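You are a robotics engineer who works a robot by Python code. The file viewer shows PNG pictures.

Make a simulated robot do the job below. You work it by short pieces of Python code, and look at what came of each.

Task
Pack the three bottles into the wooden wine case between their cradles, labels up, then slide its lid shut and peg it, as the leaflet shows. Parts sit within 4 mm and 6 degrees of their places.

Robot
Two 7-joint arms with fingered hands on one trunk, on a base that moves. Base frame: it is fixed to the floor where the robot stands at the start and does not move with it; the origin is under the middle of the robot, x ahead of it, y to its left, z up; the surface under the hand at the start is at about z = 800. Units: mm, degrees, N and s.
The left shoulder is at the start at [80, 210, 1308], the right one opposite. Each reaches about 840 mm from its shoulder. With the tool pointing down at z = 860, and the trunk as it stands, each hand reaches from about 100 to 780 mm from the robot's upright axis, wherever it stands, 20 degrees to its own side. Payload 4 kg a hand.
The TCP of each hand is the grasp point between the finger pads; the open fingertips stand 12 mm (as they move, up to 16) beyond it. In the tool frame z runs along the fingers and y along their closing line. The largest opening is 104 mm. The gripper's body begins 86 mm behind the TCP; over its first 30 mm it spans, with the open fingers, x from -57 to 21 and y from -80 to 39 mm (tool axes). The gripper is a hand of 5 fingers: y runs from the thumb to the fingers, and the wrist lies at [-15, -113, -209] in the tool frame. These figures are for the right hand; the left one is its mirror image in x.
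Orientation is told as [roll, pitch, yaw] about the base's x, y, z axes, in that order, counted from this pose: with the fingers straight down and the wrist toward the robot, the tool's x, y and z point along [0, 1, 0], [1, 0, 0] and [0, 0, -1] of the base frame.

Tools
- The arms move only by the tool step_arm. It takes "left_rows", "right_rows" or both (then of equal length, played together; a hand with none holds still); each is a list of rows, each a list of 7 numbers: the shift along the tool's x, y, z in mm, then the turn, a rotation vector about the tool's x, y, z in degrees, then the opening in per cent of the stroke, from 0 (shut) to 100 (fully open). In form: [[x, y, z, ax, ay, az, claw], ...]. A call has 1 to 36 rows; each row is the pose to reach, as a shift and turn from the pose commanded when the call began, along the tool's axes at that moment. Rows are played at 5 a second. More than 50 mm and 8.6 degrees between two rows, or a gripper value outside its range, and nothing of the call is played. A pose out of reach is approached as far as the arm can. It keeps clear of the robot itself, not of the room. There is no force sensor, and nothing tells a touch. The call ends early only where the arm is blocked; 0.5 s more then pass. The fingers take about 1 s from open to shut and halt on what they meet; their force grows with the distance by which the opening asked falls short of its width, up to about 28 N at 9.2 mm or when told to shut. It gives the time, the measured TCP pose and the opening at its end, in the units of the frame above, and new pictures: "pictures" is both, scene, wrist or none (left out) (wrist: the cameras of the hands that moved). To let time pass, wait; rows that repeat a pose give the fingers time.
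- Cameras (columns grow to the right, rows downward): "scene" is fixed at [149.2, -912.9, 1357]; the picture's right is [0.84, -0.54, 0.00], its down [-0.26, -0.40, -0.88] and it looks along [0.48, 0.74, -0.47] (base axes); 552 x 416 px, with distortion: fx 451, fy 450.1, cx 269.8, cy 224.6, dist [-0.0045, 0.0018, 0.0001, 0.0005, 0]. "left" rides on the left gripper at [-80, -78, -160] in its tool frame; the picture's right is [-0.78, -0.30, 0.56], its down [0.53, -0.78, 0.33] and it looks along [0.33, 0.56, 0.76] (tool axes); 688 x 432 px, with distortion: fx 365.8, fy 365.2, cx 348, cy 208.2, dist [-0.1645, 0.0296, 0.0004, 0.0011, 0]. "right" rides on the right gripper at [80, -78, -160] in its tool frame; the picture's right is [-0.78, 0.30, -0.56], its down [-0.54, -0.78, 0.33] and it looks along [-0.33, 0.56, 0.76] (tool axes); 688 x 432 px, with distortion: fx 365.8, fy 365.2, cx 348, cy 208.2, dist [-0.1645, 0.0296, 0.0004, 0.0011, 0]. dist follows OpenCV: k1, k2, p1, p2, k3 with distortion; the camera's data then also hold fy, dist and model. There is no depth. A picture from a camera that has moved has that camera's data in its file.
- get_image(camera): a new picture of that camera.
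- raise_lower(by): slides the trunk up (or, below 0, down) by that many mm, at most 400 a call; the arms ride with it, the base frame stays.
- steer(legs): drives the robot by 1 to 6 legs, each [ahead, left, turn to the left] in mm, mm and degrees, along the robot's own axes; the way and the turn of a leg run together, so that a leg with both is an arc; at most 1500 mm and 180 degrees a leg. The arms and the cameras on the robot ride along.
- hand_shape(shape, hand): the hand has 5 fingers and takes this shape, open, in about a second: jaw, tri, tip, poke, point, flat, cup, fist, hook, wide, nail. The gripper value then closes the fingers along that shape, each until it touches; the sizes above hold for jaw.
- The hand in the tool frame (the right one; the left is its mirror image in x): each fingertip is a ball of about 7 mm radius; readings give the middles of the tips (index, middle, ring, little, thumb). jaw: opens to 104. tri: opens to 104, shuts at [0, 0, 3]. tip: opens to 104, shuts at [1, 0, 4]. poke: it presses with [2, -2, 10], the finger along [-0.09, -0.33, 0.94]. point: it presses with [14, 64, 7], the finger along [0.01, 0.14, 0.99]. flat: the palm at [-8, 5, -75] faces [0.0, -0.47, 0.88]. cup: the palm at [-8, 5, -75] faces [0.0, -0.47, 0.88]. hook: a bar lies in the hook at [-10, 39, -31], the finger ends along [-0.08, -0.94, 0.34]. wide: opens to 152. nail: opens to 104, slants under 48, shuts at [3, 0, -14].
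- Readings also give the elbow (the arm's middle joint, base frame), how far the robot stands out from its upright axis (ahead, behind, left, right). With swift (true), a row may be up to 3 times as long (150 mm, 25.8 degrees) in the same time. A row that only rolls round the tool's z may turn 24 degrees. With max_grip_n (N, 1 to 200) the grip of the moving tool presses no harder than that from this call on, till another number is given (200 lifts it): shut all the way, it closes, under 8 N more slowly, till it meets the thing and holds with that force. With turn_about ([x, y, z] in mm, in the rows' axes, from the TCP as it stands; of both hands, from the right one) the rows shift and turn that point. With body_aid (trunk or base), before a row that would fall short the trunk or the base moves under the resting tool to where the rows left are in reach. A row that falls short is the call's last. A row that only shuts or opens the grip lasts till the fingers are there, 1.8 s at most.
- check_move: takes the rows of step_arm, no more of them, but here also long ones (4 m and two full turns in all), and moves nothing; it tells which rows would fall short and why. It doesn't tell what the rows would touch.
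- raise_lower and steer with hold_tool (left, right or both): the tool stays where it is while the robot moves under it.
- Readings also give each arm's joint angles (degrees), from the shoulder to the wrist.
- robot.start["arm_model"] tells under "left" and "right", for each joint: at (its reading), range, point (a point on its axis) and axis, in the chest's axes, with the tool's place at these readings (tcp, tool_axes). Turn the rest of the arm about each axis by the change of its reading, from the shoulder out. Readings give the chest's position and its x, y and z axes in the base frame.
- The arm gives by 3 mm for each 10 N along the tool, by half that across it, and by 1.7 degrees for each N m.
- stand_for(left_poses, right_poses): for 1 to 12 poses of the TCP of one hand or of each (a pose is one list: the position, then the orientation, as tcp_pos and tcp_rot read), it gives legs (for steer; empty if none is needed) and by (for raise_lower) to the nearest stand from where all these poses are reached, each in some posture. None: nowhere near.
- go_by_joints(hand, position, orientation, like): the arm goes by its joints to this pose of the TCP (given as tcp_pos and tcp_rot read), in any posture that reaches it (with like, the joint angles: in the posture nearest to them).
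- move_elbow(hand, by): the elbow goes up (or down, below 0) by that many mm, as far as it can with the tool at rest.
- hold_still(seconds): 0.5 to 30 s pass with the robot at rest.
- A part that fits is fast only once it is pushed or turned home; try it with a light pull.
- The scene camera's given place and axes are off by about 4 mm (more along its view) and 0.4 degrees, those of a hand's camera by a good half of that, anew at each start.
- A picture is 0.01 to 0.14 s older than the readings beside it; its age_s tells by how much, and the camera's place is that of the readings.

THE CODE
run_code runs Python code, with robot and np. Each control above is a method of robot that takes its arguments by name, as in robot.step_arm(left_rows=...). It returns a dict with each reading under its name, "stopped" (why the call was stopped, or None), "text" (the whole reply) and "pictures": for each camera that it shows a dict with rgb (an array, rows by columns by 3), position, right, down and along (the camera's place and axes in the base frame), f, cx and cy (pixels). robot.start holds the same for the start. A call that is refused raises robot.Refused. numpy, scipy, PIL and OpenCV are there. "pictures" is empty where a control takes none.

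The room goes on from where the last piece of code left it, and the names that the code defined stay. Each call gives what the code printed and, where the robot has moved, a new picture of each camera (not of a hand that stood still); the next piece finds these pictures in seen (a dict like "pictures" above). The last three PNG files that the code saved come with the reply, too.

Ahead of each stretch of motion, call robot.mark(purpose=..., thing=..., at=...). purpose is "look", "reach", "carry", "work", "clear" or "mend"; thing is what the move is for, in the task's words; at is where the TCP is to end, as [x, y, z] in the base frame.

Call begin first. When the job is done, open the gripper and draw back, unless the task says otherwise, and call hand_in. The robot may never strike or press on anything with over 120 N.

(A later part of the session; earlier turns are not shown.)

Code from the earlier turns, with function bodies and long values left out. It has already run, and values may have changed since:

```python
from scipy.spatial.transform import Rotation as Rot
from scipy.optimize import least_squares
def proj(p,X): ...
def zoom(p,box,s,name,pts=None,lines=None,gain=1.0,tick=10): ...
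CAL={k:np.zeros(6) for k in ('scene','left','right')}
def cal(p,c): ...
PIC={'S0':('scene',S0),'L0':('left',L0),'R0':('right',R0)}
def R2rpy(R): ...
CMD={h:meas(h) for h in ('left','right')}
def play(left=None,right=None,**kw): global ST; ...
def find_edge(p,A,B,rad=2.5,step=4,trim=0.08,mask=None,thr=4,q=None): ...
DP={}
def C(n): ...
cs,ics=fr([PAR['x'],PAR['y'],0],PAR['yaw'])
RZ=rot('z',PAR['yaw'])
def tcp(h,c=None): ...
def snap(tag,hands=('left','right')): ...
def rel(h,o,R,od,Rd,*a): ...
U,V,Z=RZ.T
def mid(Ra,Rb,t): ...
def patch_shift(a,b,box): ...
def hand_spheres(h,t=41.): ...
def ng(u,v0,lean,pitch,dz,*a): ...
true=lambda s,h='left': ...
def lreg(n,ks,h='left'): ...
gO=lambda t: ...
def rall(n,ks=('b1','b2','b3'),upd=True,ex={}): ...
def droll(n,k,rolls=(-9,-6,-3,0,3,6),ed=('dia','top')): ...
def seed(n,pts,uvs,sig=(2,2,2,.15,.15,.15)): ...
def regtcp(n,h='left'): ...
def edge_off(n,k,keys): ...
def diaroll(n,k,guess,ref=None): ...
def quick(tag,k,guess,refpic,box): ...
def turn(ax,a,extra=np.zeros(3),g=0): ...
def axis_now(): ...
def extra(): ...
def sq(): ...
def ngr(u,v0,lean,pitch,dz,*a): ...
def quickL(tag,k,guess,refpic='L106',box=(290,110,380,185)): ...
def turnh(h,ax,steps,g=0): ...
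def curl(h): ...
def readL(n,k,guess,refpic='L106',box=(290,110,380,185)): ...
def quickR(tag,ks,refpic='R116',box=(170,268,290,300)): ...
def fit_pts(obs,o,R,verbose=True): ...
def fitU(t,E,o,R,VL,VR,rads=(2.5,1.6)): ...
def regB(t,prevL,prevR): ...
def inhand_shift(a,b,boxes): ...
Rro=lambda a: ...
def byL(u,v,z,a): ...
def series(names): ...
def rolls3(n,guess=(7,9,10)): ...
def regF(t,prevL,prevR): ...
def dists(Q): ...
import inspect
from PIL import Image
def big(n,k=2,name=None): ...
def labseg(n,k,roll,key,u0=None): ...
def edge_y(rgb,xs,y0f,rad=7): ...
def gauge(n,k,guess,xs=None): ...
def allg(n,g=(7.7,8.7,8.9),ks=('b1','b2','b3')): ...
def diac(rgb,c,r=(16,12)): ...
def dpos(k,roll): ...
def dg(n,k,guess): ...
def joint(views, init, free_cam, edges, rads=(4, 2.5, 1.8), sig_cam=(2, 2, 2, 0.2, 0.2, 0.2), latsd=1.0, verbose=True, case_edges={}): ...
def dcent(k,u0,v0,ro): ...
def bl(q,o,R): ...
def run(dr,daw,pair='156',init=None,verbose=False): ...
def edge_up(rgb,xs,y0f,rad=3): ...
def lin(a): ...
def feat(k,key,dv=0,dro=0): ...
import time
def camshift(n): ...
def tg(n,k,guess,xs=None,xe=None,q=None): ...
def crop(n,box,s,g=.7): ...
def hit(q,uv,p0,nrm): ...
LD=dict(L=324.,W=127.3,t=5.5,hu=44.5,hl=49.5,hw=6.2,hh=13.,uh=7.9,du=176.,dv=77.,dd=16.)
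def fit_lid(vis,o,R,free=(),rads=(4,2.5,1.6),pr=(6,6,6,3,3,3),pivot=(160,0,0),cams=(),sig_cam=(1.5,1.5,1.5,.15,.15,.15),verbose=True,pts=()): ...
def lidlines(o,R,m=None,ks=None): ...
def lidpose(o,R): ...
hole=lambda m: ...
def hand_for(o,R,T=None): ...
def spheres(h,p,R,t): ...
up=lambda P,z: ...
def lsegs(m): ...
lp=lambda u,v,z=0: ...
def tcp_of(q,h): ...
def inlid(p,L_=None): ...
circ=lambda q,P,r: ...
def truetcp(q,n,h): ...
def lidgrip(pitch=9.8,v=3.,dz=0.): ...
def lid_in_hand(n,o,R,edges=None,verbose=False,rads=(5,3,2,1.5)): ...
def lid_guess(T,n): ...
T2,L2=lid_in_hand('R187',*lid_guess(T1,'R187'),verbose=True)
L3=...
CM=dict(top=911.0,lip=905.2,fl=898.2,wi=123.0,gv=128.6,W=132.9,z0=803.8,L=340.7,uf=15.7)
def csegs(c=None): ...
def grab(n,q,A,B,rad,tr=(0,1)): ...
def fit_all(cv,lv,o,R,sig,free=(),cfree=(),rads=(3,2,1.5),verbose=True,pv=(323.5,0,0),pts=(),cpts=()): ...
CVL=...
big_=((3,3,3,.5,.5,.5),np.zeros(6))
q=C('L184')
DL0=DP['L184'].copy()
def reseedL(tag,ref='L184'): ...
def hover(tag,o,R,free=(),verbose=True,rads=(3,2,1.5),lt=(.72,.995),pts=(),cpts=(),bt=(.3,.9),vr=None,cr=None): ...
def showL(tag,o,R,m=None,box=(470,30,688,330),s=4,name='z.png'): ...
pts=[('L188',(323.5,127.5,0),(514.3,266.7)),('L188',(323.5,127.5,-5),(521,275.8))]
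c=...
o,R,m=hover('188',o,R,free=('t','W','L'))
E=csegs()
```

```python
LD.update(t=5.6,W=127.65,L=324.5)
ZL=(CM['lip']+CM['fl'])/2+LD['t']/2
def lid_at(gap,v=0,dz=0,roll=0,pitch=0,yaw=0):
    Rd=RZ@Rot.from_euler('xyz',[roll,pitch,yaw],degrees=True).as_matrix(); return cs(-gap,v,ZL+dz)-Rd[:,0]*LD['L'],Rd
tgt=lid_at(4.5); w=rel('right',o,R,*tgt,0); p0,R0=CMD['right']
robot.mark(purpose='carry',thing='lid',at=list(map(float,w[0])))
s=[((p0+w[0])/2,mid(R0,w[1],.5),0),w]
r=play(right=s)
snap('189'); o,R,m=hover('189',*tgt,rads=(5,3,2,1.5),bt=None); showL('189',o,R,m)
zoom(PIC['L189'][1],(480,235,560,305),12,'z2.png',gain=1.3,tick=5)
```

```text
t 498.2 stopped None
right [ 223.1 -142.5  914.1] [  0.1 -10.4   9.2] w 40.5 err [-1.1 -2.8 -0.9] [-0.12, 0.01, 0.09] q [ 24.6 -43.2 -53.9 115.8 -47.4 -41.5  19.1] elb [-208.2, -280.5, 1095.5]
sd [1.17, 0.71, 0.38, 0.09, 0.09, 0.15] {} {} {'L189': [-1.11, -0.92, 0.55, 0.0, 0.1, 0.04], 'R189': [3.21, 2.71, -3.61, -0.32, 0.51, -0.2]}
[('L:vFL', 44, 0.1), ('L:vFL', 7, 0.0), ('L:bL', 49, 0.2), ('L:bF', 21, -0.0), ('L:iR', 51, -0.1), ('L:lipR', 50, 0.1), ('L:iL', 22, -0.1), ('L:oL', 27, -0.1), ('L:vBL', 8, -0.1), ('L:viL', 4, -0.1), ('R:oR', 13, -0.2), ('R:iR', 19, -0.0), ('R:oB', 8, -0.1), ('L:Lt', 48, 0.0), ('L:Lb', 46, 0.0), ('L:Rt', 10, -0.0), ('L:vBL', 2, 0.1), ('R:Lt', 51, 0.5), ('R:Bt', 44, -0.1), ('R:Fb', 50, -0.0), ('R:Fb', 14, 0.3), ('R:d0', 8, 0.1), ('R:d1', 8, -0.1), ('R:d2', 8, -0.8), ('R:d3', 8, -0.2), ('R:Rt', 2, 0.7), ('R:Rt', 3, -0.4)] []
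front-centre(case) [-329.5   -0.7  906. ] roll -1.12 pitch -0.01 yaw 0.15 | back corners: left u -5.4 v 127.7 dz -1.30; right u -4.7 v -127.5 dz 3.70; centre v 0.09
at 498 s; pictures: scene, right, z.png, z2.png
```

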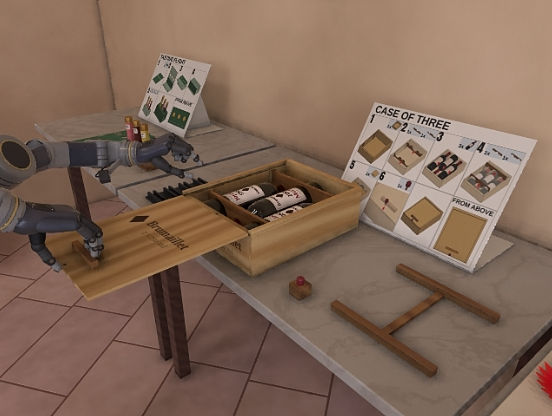

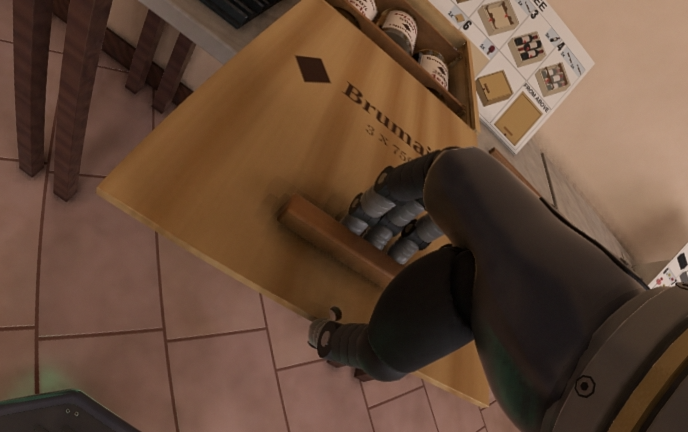

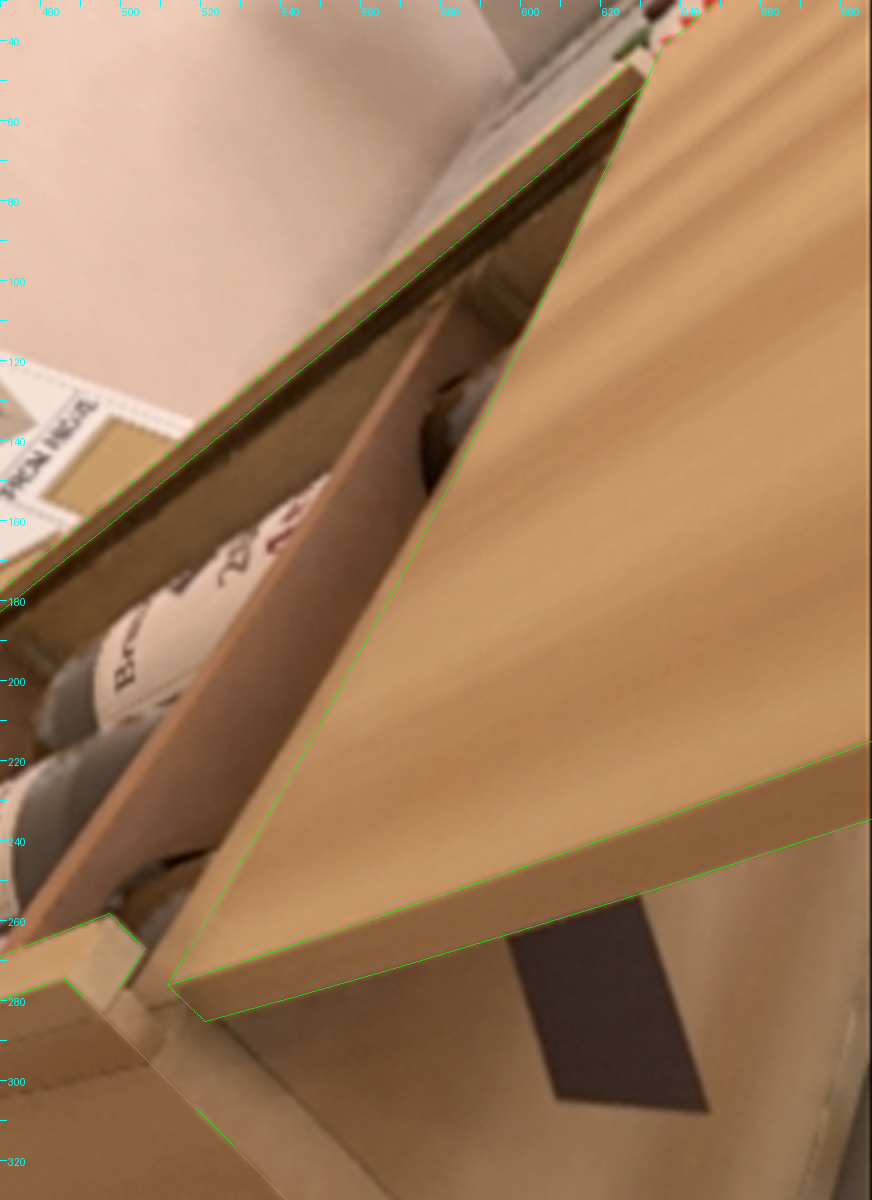

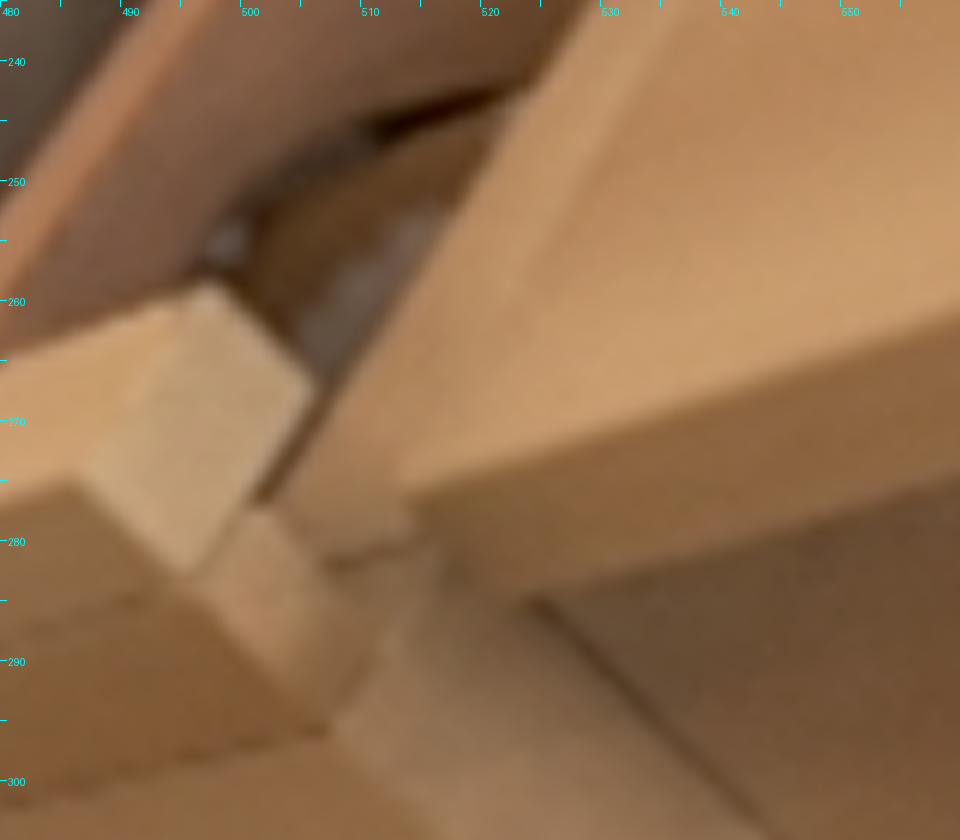

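```python
VH=['Lt',('Fb',0,.5),('Fb',.8,1),'d0','d1','d2','d3',('Rt',0,.1),('Bt',.12,.95)]
def inhand_fit(n,T):
    DP[n]=np.zeros(6); o,R,m,Q=fit_lid({n:VH},*lid_guess(T,n),rads=(6,4,2.5,1.5),pr=(3,3,3,3,3,3),pivot=(26,0,0),verbose=False)
    p,Rt=tcp('right',PIC[n][1]); print(n,'tool in lid',inlid(p,(o,R)).round(1),np.round(R2rpy(R.T@Rt),2)); return (Rt.T@(o-p),Rt.T@R),(o,R)
for n in ('R187','R188','R189'): T,L_=inhand_fit(n,T2)
snap('190'); T4,L4=inhand_fit('R190',T)
time.sleep(.6); snap('191'); T4,L4=inhand_fit('R191',T4)
o,R,m=hover('191',*L4,rads=(5,3,2,1.5),bt=None); showL('191',o,R,m)
```

```text
R187 tool in lid [26.1  2.2  6.2] [  0.5 -10.6   1.8]
R188 tool in lid [25.5  1.8  7.1] [  0.2 -10.6   1.7]
R189 tool in lid [22.4  1.3  7.3] [  1.7 -10.8   1.5]
R190 tool in lid [22.2  1.3  7.6] [  1.6 -10.8   1.5]
R191 tool in lid [22.3  1.3  7.5] [  1.6 -10.8   1.5]
sd [1.42, 0.81, 0.47, 0.11, 0.09, 0.17] {} {} {'L191': [-1.18, -1.01, 0.62, 0.02, 0.08, 0.04], 'R191': [-2.47, 0.18, -3.73, -0.02, -0.29, 0.69]}
[('L:vFL', 43, 0.1), ('L:vFL', 7, 0.0), ('L:bL', 49, 0.2), ('L:bF', 21, 0.0), ('L:iR', 51, -0.0), ('L:lipR', 50, 0.2), ('L:iL', 22, -0.1), ('L:oL', 27, -0.1), ('L:vBL', 8, -0.1), ('L:viL', 4, -0.1), ('R:oR', 12, -0.1), ('R:iR', 19, 0.2), ('R:oB', 10, 0.1), ('L:Lt', 46, -0.2), ('L:Lb', 2, 0.7), ('L:Rt', 9, -0.1), ('L:vBL', 2, 0.0), ('R:Lt', 51, 0.4), ('R:Bt', 39, 0.0), ('R:Fb', 51, 0.1), ('R:Fb', 14, 0.0), ('R:d0', 8, -0.0), ('R:d1', 8, -0.1), ('R:d2', 8, -0.7), ('R:d3', 8, -0.2), ('R:Rt', 3, 0.1), ('R:Rt', 3, -0.1)] []
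front-centre(case) [-330.1    1.7  907.2] roll -2.50 pitch 0.37 yaw 0.19 | back corners: left u -6.1 v 130.2 dz -5.31; right u -5.1 v -124.8 dz 5.83; centre v 2.69
at 498 s; pictures: z.png
```

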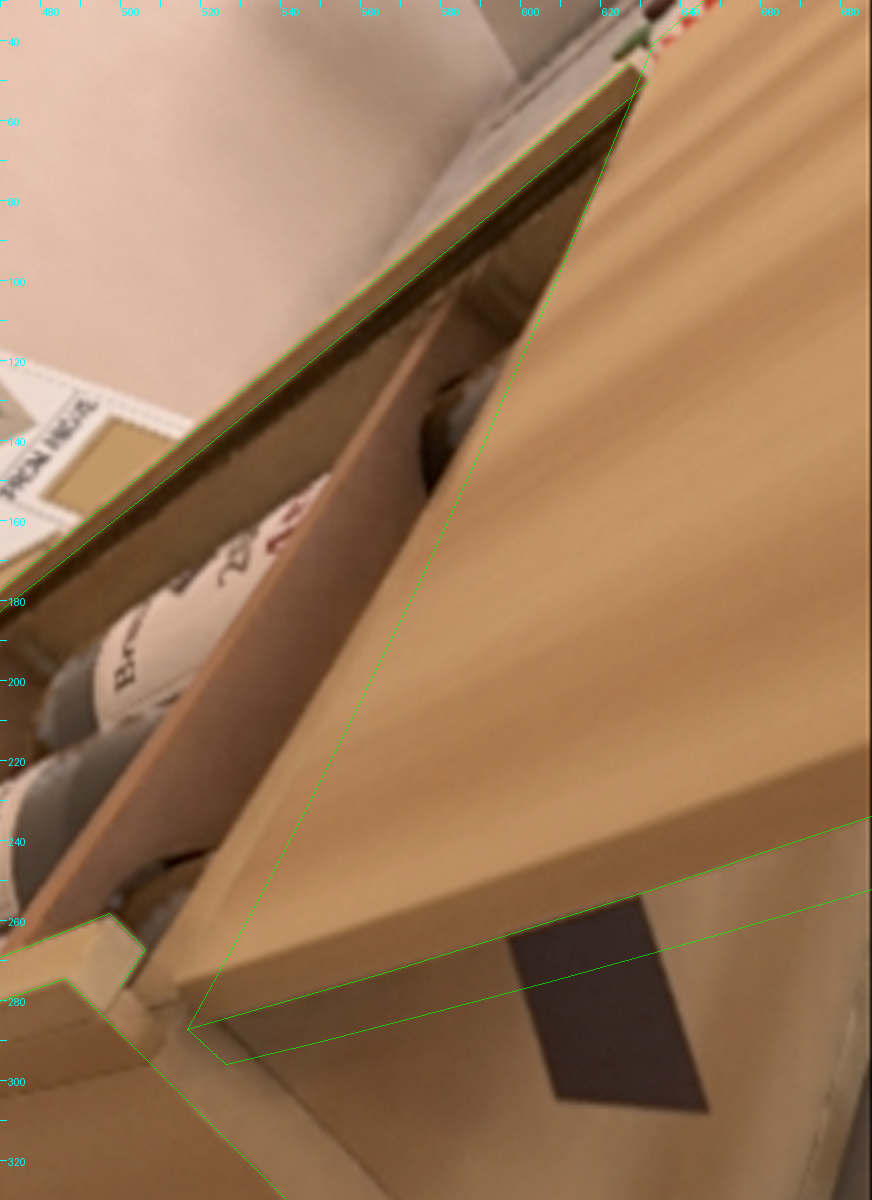

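```python
VH=['Lt',('Fb',0,.5),('Fb',.8,1),'d0','d1','d2','d3',('Rt',0,.1),('hBt',0,.7)]
for n in ('R187','R188','R189','R191'): T,L_=inhand_fit(n,T2)
T4,L4=T,L_
zoom(PIC['R191'][1],(400,50,510,160),9,'z2.png',gain=1.5,tick=5)
zoom(C('R191'),(80,0,500,432),3,'z.png',lines=lidlines(*L4),gain=1.3)
```

```text
R187 tool in lid [25.9  1.7  6.7] [  0.9 -10.4   1.9]
R188 tool in lid [23.4  0.1  9.4] [ 1.9 -9.5  1.7]
R189 tool in lid [22.7  2.3  6.6] [  0.9 -11.3   1.3]
R191 tool in lid [19.6 -1.  13. ] [ 2.6 -9.3  1.9]
at 498 s; pictures: z2.png, z.png
```

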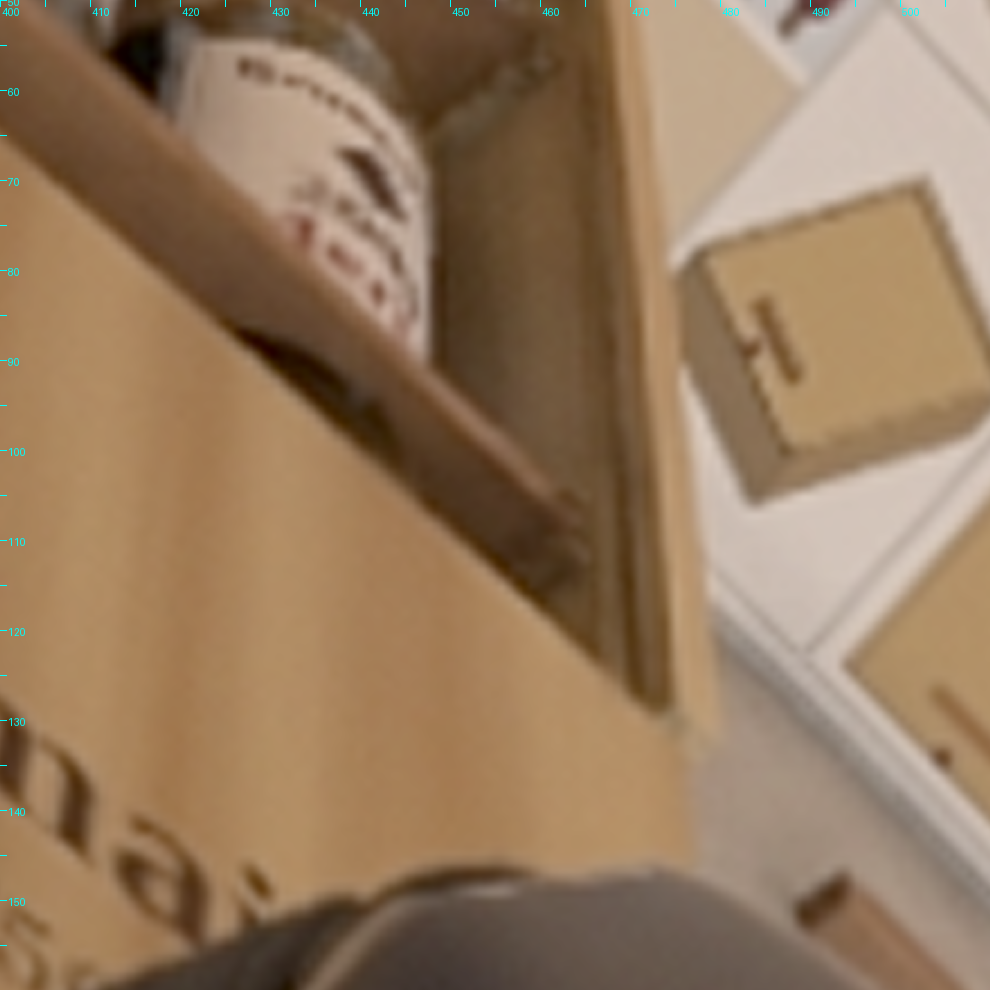

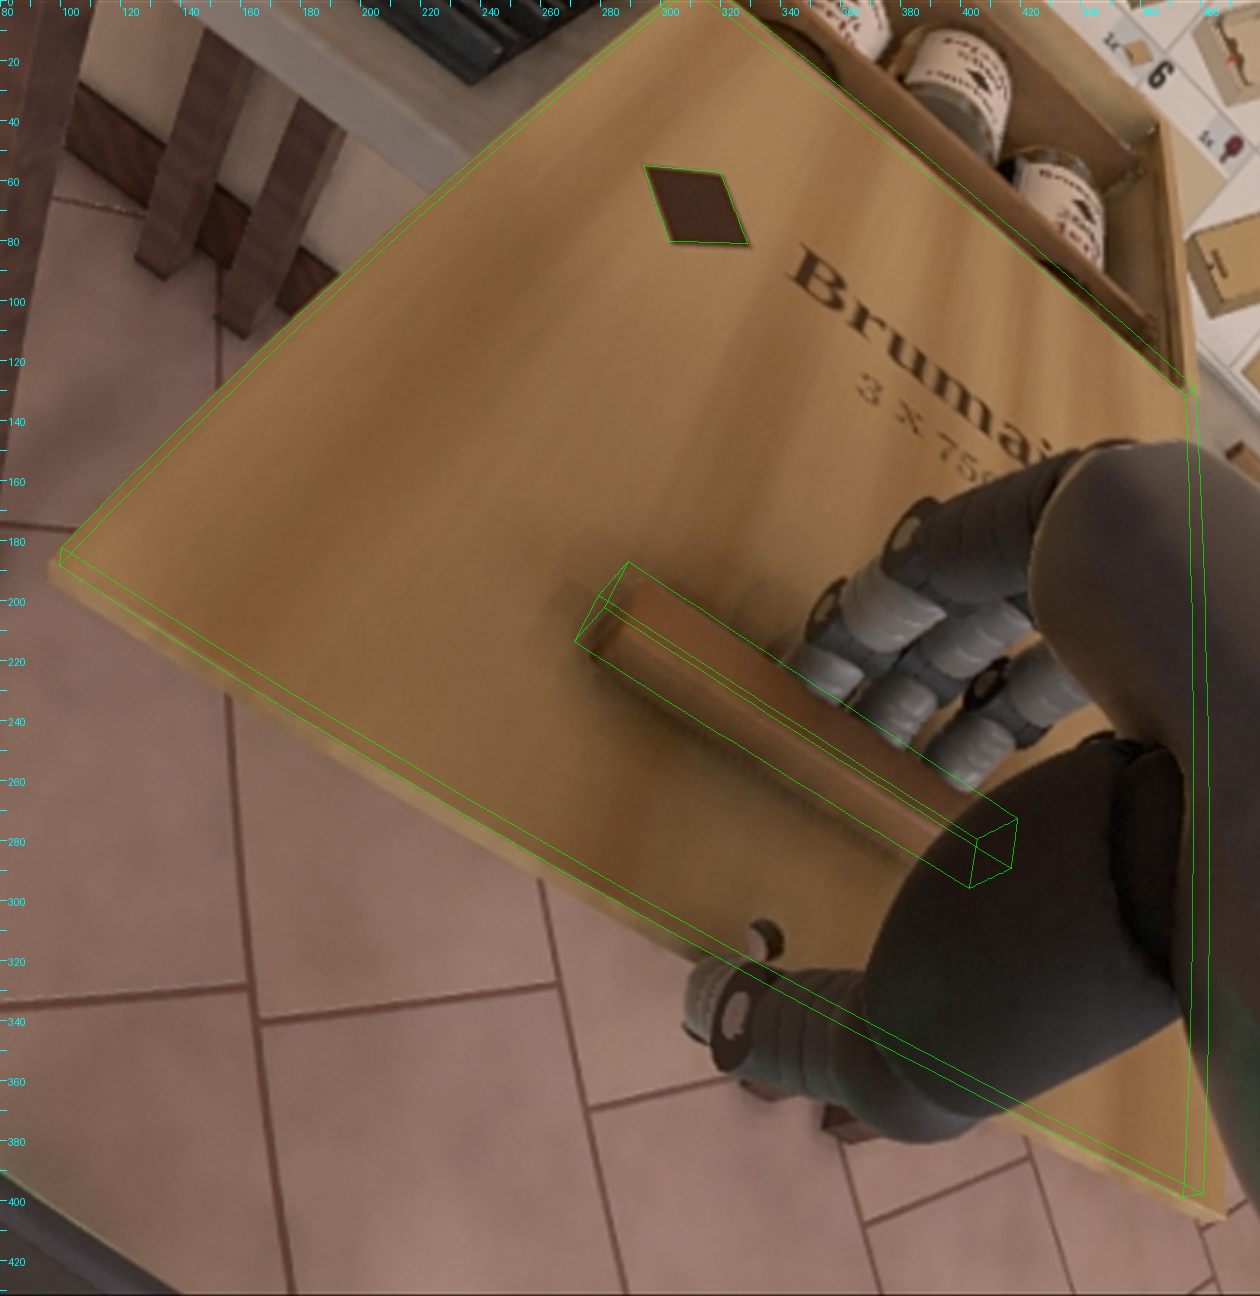

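```python
VH=['Lt',('Fb',0,.5),('Fb',.8,1),'d0','d1','d2','d3',('Rt',0,.1),('Bt',.5,.95)]
def track(ref,n,T):
    """carry the in-hand pose from picture ref to n by following small patches"""
    o,R=lid_guess(T,ref); qr=cal(PIC[ref][1],CAL['right']); P=np.array([(190.8,77.8,0),(0,127.6,-2),(0,-127.6,-2),(45,49,8),(190,30,0)]); uv=proj(qr,o+P@R.T); ob=[]
    for Pk,u,r_ in zip(P,uv,(22,10,9,14,12)):
        try: d=patch_shift(PIC[ref][1],PIC[n][1],(int(u[0]-r_),int(u[1]-r_),int(u[0]+r_),int(u[1]+r_)))
        except Exception: continue
        if np.hypot(*d)<9: ob.append((n,Pk,u+d))
    DP[n]=np.zeros(6); o,R,m,Q=fit_lid({},*lid_guess(T,n),rads=(1,),pr=(.7,.7,.7,2,1,2),pivot=(26,0,0),verbose=False,pts=ob)
    o,R,m,Q=fit_lid({n:VH},o,R,rads=(1.8,1.4),pr=(1.5,1.5,1.5,2,2,2),pivot=(26,0,0),verbose=False)
    p,Rt=tcp('right',PIC[n][1]); print(n,len(ob),'tool in lid',inlid(p,(o,R)).round(1),np.round(R2rpy(R.T@Rt),2)); return (Rt.T@(o-p),Rt.T@R),(o,R)
T3,L3=track('R187','R188',T2); T4,L4=track('R188','R189',T3); T4,L4=track('R189','R191',T4)
zoom(C('R191'),(80,0,500,432),3,'z2.png',lines=lidlines(*L4),gain=1.3)
o0_,R0_=hover('189',*tgt,rads=(5,3,2),bt=None,verbose=False)[:2]
DP['R191']=np.zeros(6)
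o,R,m=hover('191',*L4,rads=(3,2,1.5),bt=None,vr=VH); showL('191',o,R,m)
```

```text
R188 5 tool in lid [26.7  2.2  4. ] [  0.7 -11.2   1.5]
R189 4 tool in lid [26.7  2.7  4.2] [  1.5 -11.1   1.1]
R191 5 tool in lid [26.7  2.8  4. ] [  1.6 -11.1   1. ]
front-centre(case) [-329.    -1.3  905.6] roll -1.17 pitch -0.06 yaw 0.19 | back corners: left u -4.9 v 127.3 dz -1.55; right u -4.1 v -127.9 dz 3.67; centre v -0.33
sd [0.96, 0.68, 0.51, 0.21, 0.1, 0.16] {} {} {'L191': [-4.0, -1.32, -4.02, -0.14, -0.33, 0.01], 'R191': [-0.06, 1.31, -0.6, -0.22, 0.04, -0.02]}
[('L:vFL', 41, 0.2), ('L:vFL', 7, 0.1), ('L:bL', 23, 0.7), ('L:bF', 14, 0.2), ('L:iR', 51, -0.2), ('L:lipR', 50, 0.1), ('L:iL', 21, -0.1), ('L:oL', 26, 0.2), ('L:vBL', 8, -0.3), ('L:viL', 4, -0.8), ('R:oR', 13, -0.1), ('R:iR', 19, -0.0), ('R:oB', 8, -0.1), ('L:Rt', 12, -0.0), ('L:vBL', 2, 0.0), ('R:Lt', 48, 0.1), ('R:Fb', 41, -0.5), ('R:Fb', 9, 0.8), ('R:d0', 8, -0.1), ('R:d1', 9, 0.1), ('R:d2', 8, -0.3), ('R:d3', 8, -0.3), ('R:Rt', 2, 0.4), ('R:Bt', 22, -0.2)] []
front-centre(case) [-331.8   -2.5  909.2] roll -1.51 pitch 0.66 yaw 0.79 | back corners: left u -9.2 v 129.5 dz -2.82; right u -5.6 v -125.7 dz 3.90; centre v 1.89
at 498 s; pictures: z2.png, z.png
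```

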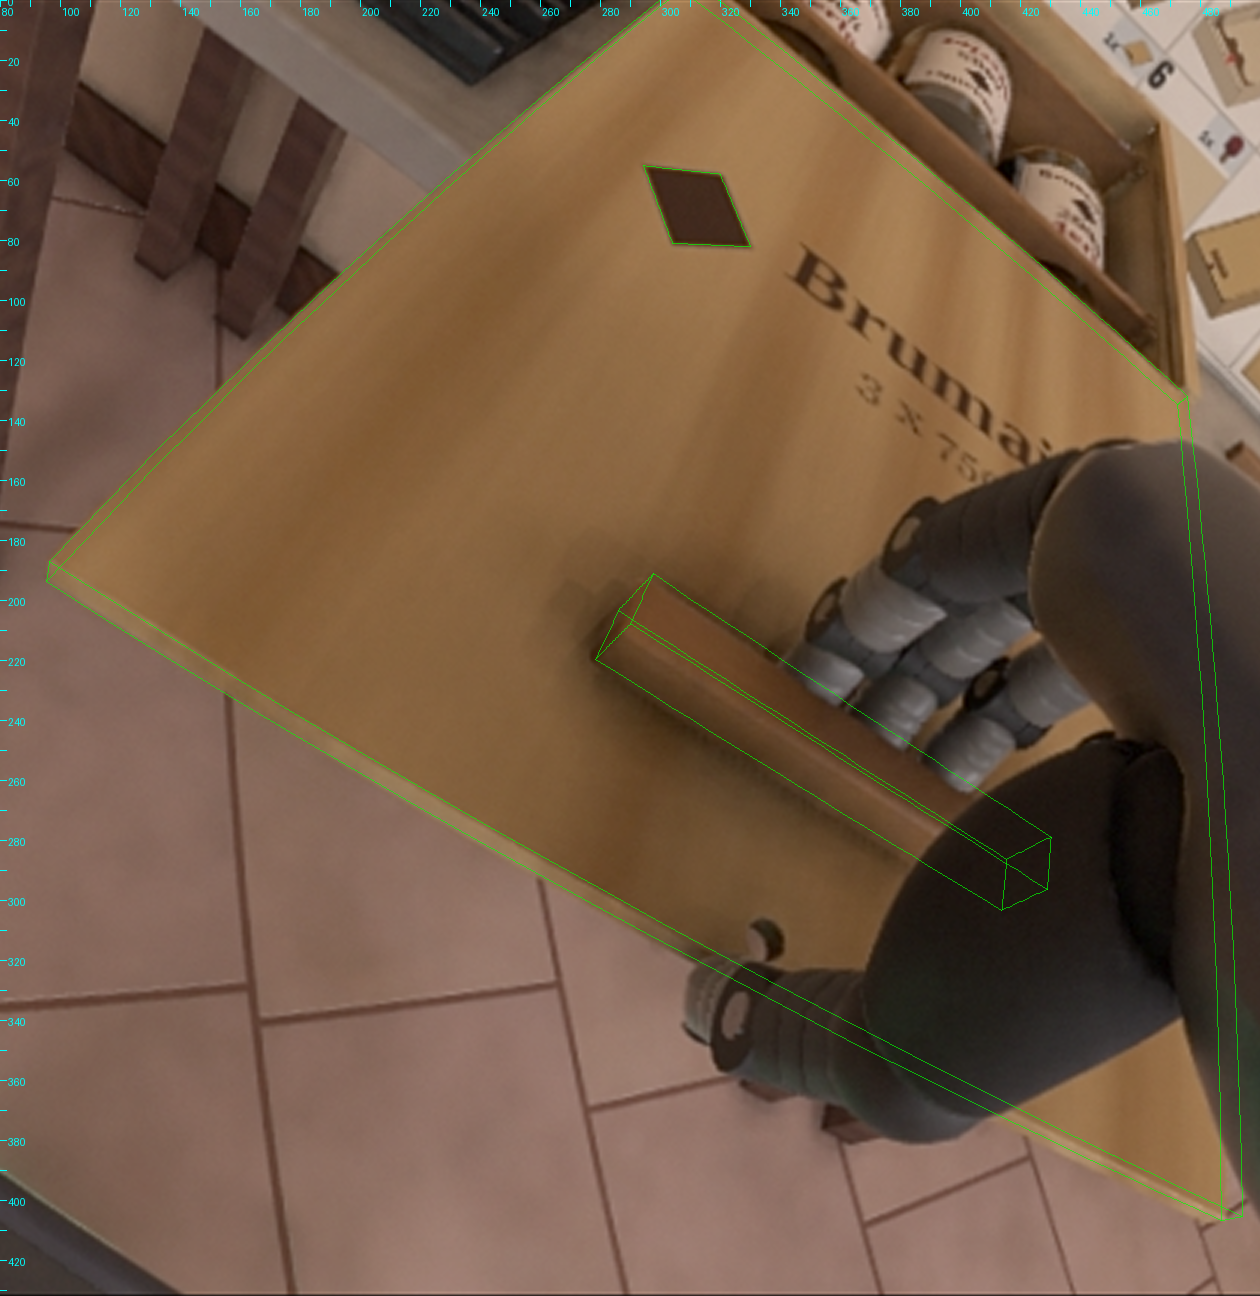

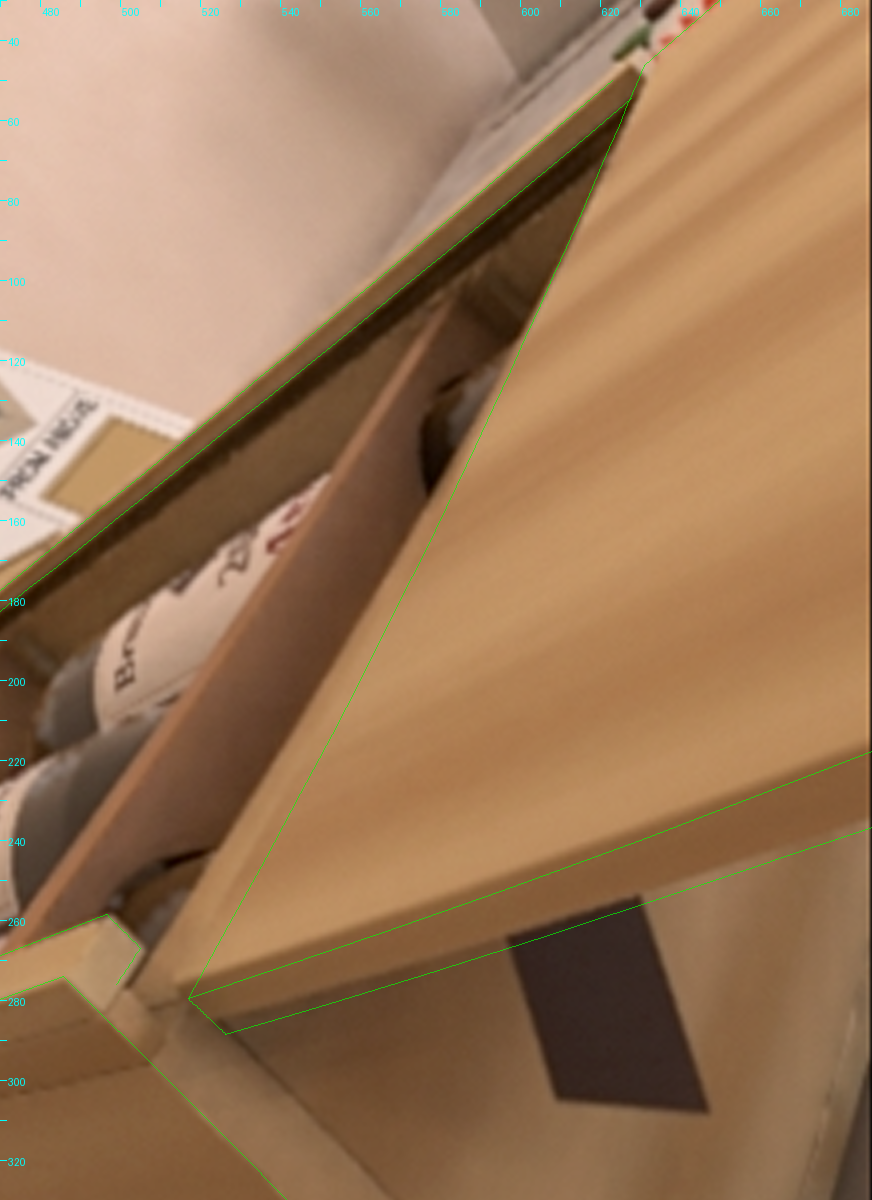

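```python
def chroma(n):
    p=PIC[n][1]; a=p['rgb'].astype(np.float32)+3; c=np.clip((a[...,1]-a[...,2])/a.sum(2)*1100,0,255); d=dict(p,rgb=np.repeat(c[...,None],3,2)); d.pop('_lin',None); PIC[n+'c']=(PIC[n][0],d); return c
def grab(n,q,A,B,rad,tr=(0,1),k=None):
    src_=n+'c' if (n[0]=='R' and k in('Lt','Fb','Rt') and n+'c' in PIC) else n
    f=find_edge(PIC[src_][1],A+tr[0]*(B-A),A+tr[1]*(B-A),rad=rad,q=q,trim=.2 if np.linalg.norm(B-A)<30 else .03,step=3 if np.linalg.norm(B-A)<30 else 4)
    return (tr[0]+(tr[1]-tr[0])*np.array([y[0] for y in f]),np.array([y[1] for y in f]),np.array([y[2] for y in f])) if f else None
src=inspect.getsource(fit_all).replace("g=grab(n,Q[n],*E[w][k],rad,tr)","g=grab(n,Q[n],*E[w][k],rad,tr,k)"); exec(src)
Image.fromarray(chroma('R191').astype(np.uint8)).resize((1376,864)).save('z.png')
zoom(PIC['L191'][1],(610,15,680,85),13,'z2.png',gain=1.2,tick=5)
zoom(PIC['R191'][1],(430,360,510,420),12,'z3.png',gain=1.5,tick=5)
```

```text
at 498 s; pictures: z.png, z2.png, z3.png
```

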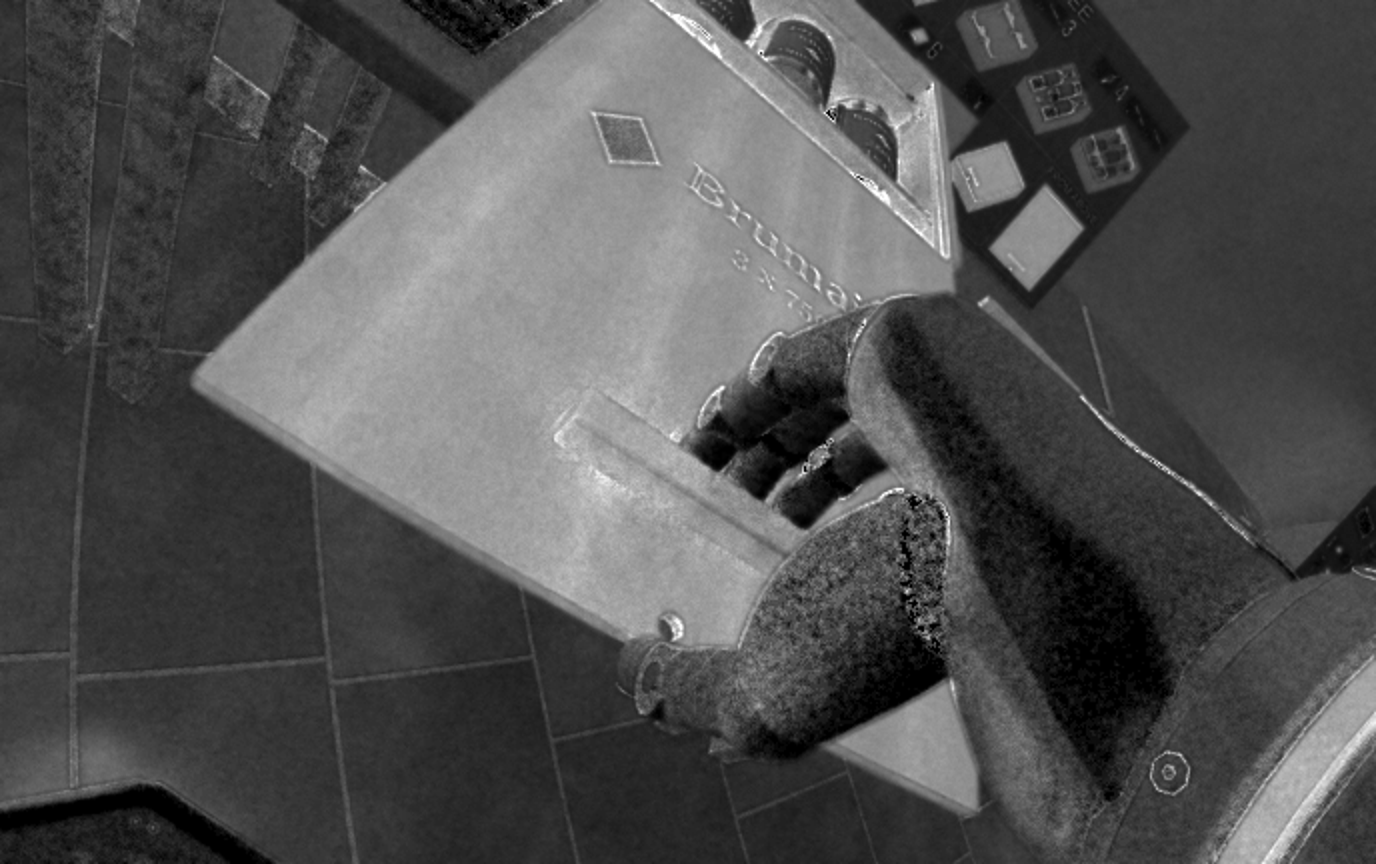

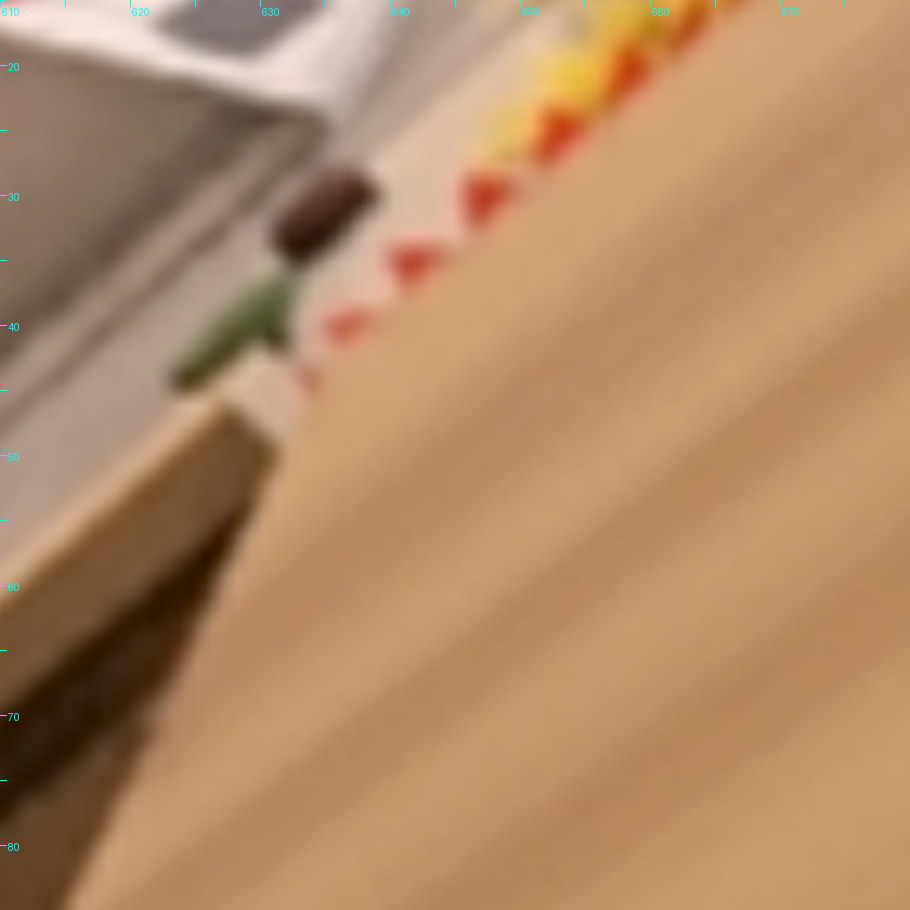

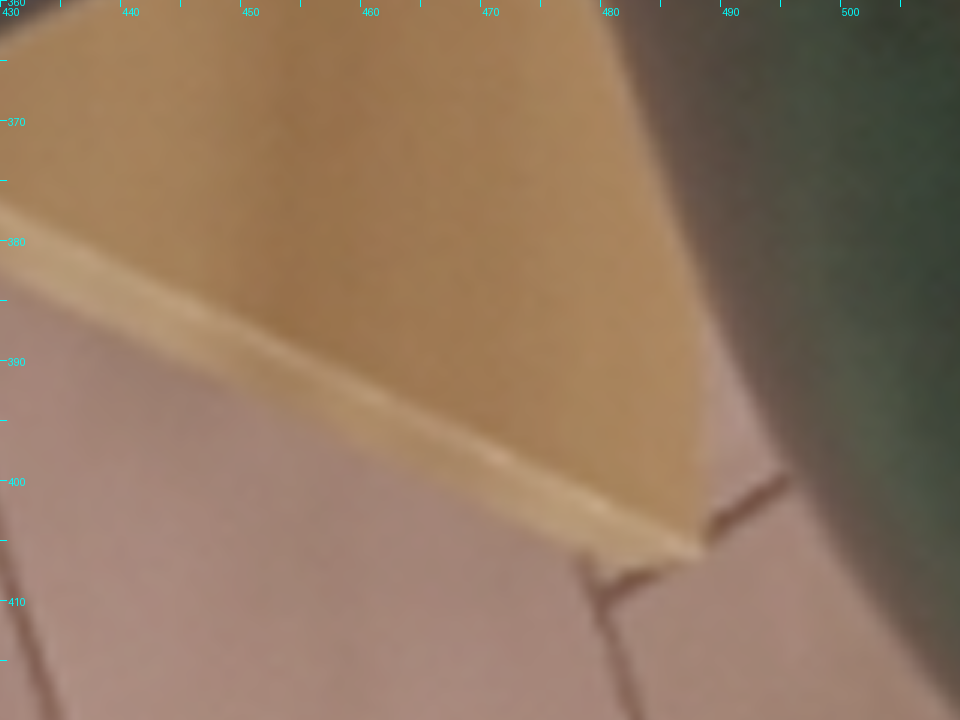

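```python
CVL2=[('vFL',0.02,.85),('vFL',.88,1),'bL',('bF',0,.2),('iR',0.04,.9),('lipR',0.05,.9),('iL',0.005,.5),('oL',0.005,.4),('vBL',.05,.45),'viL']
CVR=[('oR',0.01,.6),('iR',0.03,.9),('oB',.5,.93)]
VH=['Lt',('Fb',0,.5),('Fb',.8,1),'d0','d1','d2','d3',('Rt',0,.07),('Rt',.89,.98)]
def corners(o,R,m=None):
    m=m or LD; bl_,br_=[ics(o+R@np.array([m['L'],sg*m['W'],-m['t']/2])) for sg in (1,-1)]; zc=(CM['lip']+CM['fl'])/2
    print(lidpose(o,R),'| back corners: left u %.1f v %.1f dz %.2f; right u %.1f v %.1f dz %.2f; centre v %.2f'%(bl_[0],bl_[1],bl_[2]-zc,br_[0],br_[1],br_[2]-zc,(bl_[1]+br_[1])/2))
def hover(tag,o,R,pts,btL=None,btR=None,verbose=True,lt=(.72,.995),free=(),rt=(.78,.97)):
    nL,nR='L'+tag,'R'+tag; reseedL(tag); chroma(nR); DP[nR]=np.zeros(6)
    fit_all({nL:CVL2},{},o,R,{nL:((1,1,1,.15,.15,.15),DP[nL].copy())},rads=(2,1.4),verbose=False)
    fit_all({nR:CVR},{},o,R,{nR:((1.2,1.2,1.2,.2,.2,.2),np.zeros(6))},rads=(3,1.8),verbose=False)
    sig={nL:((.3,.3,.3,.04,.04,.04),DP[nL].copy()),nR:((1.5,1.5,1.5,.25,.25,.25),np.zeros(6))}; cv={nL:CVL2,nR:CVR}
    o,R,m,c=fit_all(cv,{},o,R,sig,rads=(1.5,),verbose=False,pts=[(n[0]+tag,P,uv) for n,P,uv in pts])
    lv={nL:[('Lt',)+lt,('Lb',)+lt,'vBL']+([('Rt',)+rt] if rt else [])+([('Bt',)+btL] if btL else []),nR:VH+([('Bt',)+btR] if btR else [])}
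    o,R,m,c=fit_all(cv,lv,o,R,sig,rads=(1.8,1.4),verbose=verbose,free=free); corners(o,R,m); return o,R,m
L_,W_,t_=LD['L'],LD['W'],LD['t']
PT=[('L',(L_,W_,0),(513,275.7)),('L',(L_,-W_,0),(635.5,42.5)),('R',(0,-W_,0),(488.7,406)),('R',(0,-W_,-t_),(481,408.3)),('R',(0,W_,0),(96.5,187)),('R',(0,W_,-t_),(95.3,193)),('R',(190.8,77.8,0),(313,69))]
o,R,m=hover('191',*tgt,PT,btL=(.75,.95),btR=(.7,.95)); showL('191',o,R,m)
PT8=[('L',(L_,W_,0),(514.3,266.7)),('L',(L_,-W_,0),(643,39.5)),('R',(0,-W_,0),(485,407.5)),('R',(0,W_,-t_),(96,189.5)),('R',(190.8,77.8,0),(314,68.3))]
_=hover('188',*L3,PT8,btL=(.3,.9),btR=(.12,.95))
```

```text
sd [0.63, 0.5, 0.28, 0.06, 0.08, 0.1] {} {} {'L191': [-4.1, -1.85, -4.0, 0.03, -0.3, 0.05], 'R191': [-1.17, -0.29, -3.26, -0.05, 0.02, -0.03]}
[('L:vFL', 42, 0.1), ('L:vFL', 7, 0.2), ('L:bL', 23, -0.5), ('L:bF', 14, 0.2), ('L:iR', 51, -0.1), ('L:lipR', 50, 0.2), ('L:iL', 22, -0.0), ('L:oL', 26, 0.3), ('L:vBL', 8, 0.4), ('L:viL', 4, -0.6), ('R:oR', 11, -0.0), ('R:iR', 19, 0.1), ('R:oB', 9, -0.0), ('L:Lt', 48, -0.1), ('L:Lb', 45, 0.1), ('L:vBL', 4, -0.0), ('L:Rt', 11, -0.1), ('L:Bt', 7, -0.1), ('R:Lt', 36, 0.4), ('R:Fb', 57, 0.2), ('R:Fb', 14, -0.1), ('R:d0', 8, 0.2), ('R:d1', 9, -0.0), ('R:d2', 8, -0.3), ('R:d3', 8, -0.1), ('R:Rt', 6, 0.1), ('R:Rt', 2, -0.1), ('R:Bt', 12, 0.1)] []
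front-centre(case) [-333.4    1.3  908.1] roll -1.06 pitch 0.19 yaw 0.17 | back corners: left u -9.3 v 129.9 dz -0.26; right u -8.6 v -125.4 dz 4.45; centre v 2.24
sd [0.6, 0.5, 0.25, 0.05, 0.08, 0.11] {} {} {'L188': [-1.16, -1.03, 0.49, 0.02, 0.09, 0.07], 'R188': [-0.1, 0.43, 0.81, 0.05, 0.02, 0.06]}
[('L:vFL', 44, -0.0), ('L:vFL', 7, 0.1), ('L:bL', 51, 0.2), ('L:bF', 21, 0.0), ('L:iR', 51, -0.1), ('L:lipR', 50, 0.1), ('L:iL', 24, -0.0), ('L:oL', 27, -0.0), ('L:vBL', 8, -0.1), ('L:viL', 4, -0.1), ('R:oR', 13, -0.0), ('R:iR', 18, 0.0), ('R:oB', 10, 0.0), ('L:Lt', 45, -0.0), ('L:Lb', 40, 0.1), ('L:vBL', 4, 0.0), ('L:Rt', 9, 0.0), ('L:Bt', 23, 0.0), ('R:Lt', 25, 0.0), ('R:Fb', 57, 0.1), ('R:Fb', 14, -0.2), ('R:d0', 8, -0.1), ('R:d1', 9, -0.0), ('R:d2', 8, -0.1), ('R:d3', 8, -0.0), ('R:Rt', 8, 0.0), ('R:Rt', 3, -0.0), ('R:Bt', 44, 0.1)] []
front-centre(case) [-336.7   -0.1  904. ] roll 0.57 pitch -0.64 yaw 0.36 | back corners: left u -13.1 v 129.6 dz 4.05; right u -11.4 v -125.7 dz 1.52; centre v 1.95
at 498 s; pictures: z.png
```

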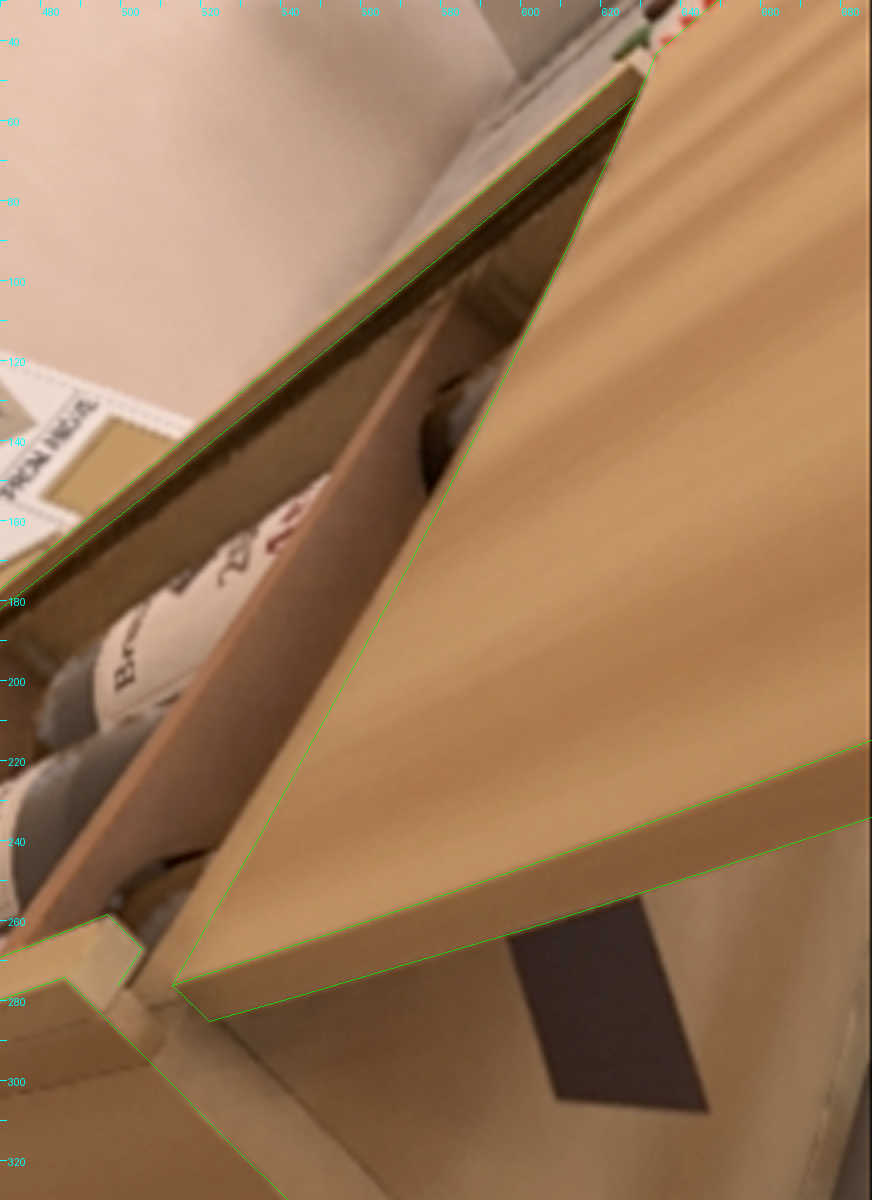

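```python
DL1=DP['L188'].copy()
def reseedL(tag,ref='L188'):
    n='L'+tag; keep=PIC[n]; d=dict(PIC[ref][1],rgb=keep[1]['rgb']); d.pop('_lin',None); PIC[n]=('left',d); DP[n]=DL1.copy(); q=C(n)
    try: a=patch_shift(PIC[ref][1],PIC[n][1],(440,255,497,310)); b=patch_shift(PIC[ref][1],PIC[n][1],(420,110,490,180))
    except Exception: return
    P=np.array([cs(15,130,905),hit(q,(455,145),cs(430,0,0),U)]); uv=proj(q,P)+np.array([a,b])
    if tag!='188': DP[n]=least_squares(lambda x:np.r_[((proj(cal(d,CAL['left']+x),P)-uv)/.3).ravel(),(x-DL1)/np.array([1,1,1,.1,.1,.1])],DL1).x
    return a,b
print(reseedL('191'))
o,R,m=hover('191',*tgt,PT,btL=(.75,.95),btR=(.7,.95)); showL('191',o,R,m)
E=csegs(); zoom(C('R191'),(430,90,500,160),14,'z2.png',gain=1.5,tick=5,lines=lidlines(o,R,m,('Bt','Rt'))+[np.linspace(*E[k],20) for k in ('oR','iR','lipR','viR','vFR','fi')])
```

```text
([0.05000000074505806, -0.15000000596046448], [0.019999999552965164, -0.10999999940395355])
sd [0.6, 0.47, 0.27, 0.05, 0.08, 0.1] {} {} {'L191': [-1.15, -0.93, 0.67, 0.02, 0.09, 0.07], 'R191': [1.39, -0.07, 1.05, -0.21, 0.07, 0.15]}
[('L:vFL', 43, 0.0), ('L:vFL', 7, 0.0), ('L:bL', 50, 0.2), ('L:bF', 21, -0.0), ('L:iR', 51, -0.1), ('L:lipR', 50, 0.1), ('L:iL', 23, -0.0), ('L:oL', 27, -0.0), ('L:vBL', 8, -0.1), ('L:viL', 4, -0.0), ('R:oR', 11, -0.2), ('R:iR', 19, -0.0), ('R:oB', 9, 0.1), ('L:Lt', 48, 0.0), ('L:Lb', 45, -0.0), ('L:vBL', 3, 0.1), ('L:Rt', 11, 0.1), ('L:Bt', 7, 0.2), ('R:Lt', 35, 0.5), ('R:Fb', 57, 0.2), ('R:Fb', 14, -0.2), ('R:d0', 8, 0.2), ('R:d1', 9, -0.0), ('R:d2', 8, -0.3), ('R:d3', 8, -0.1), ('R:Rt', 6, 0.0), ('R:Rt', 2, -0.0), ('R:Bt', 12, -0.1)] []
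front-centre(case) [-329.5   -1.9  906.7] roll -1.14 pitch 0.11 yaw 0.40 | back corners: left u -5.9 v 127.9 dz -1.30; right u -4.1 v -127.3 dz 3.76; centre v 0.32
at 498 s; pictures: z.png, z2.png
```

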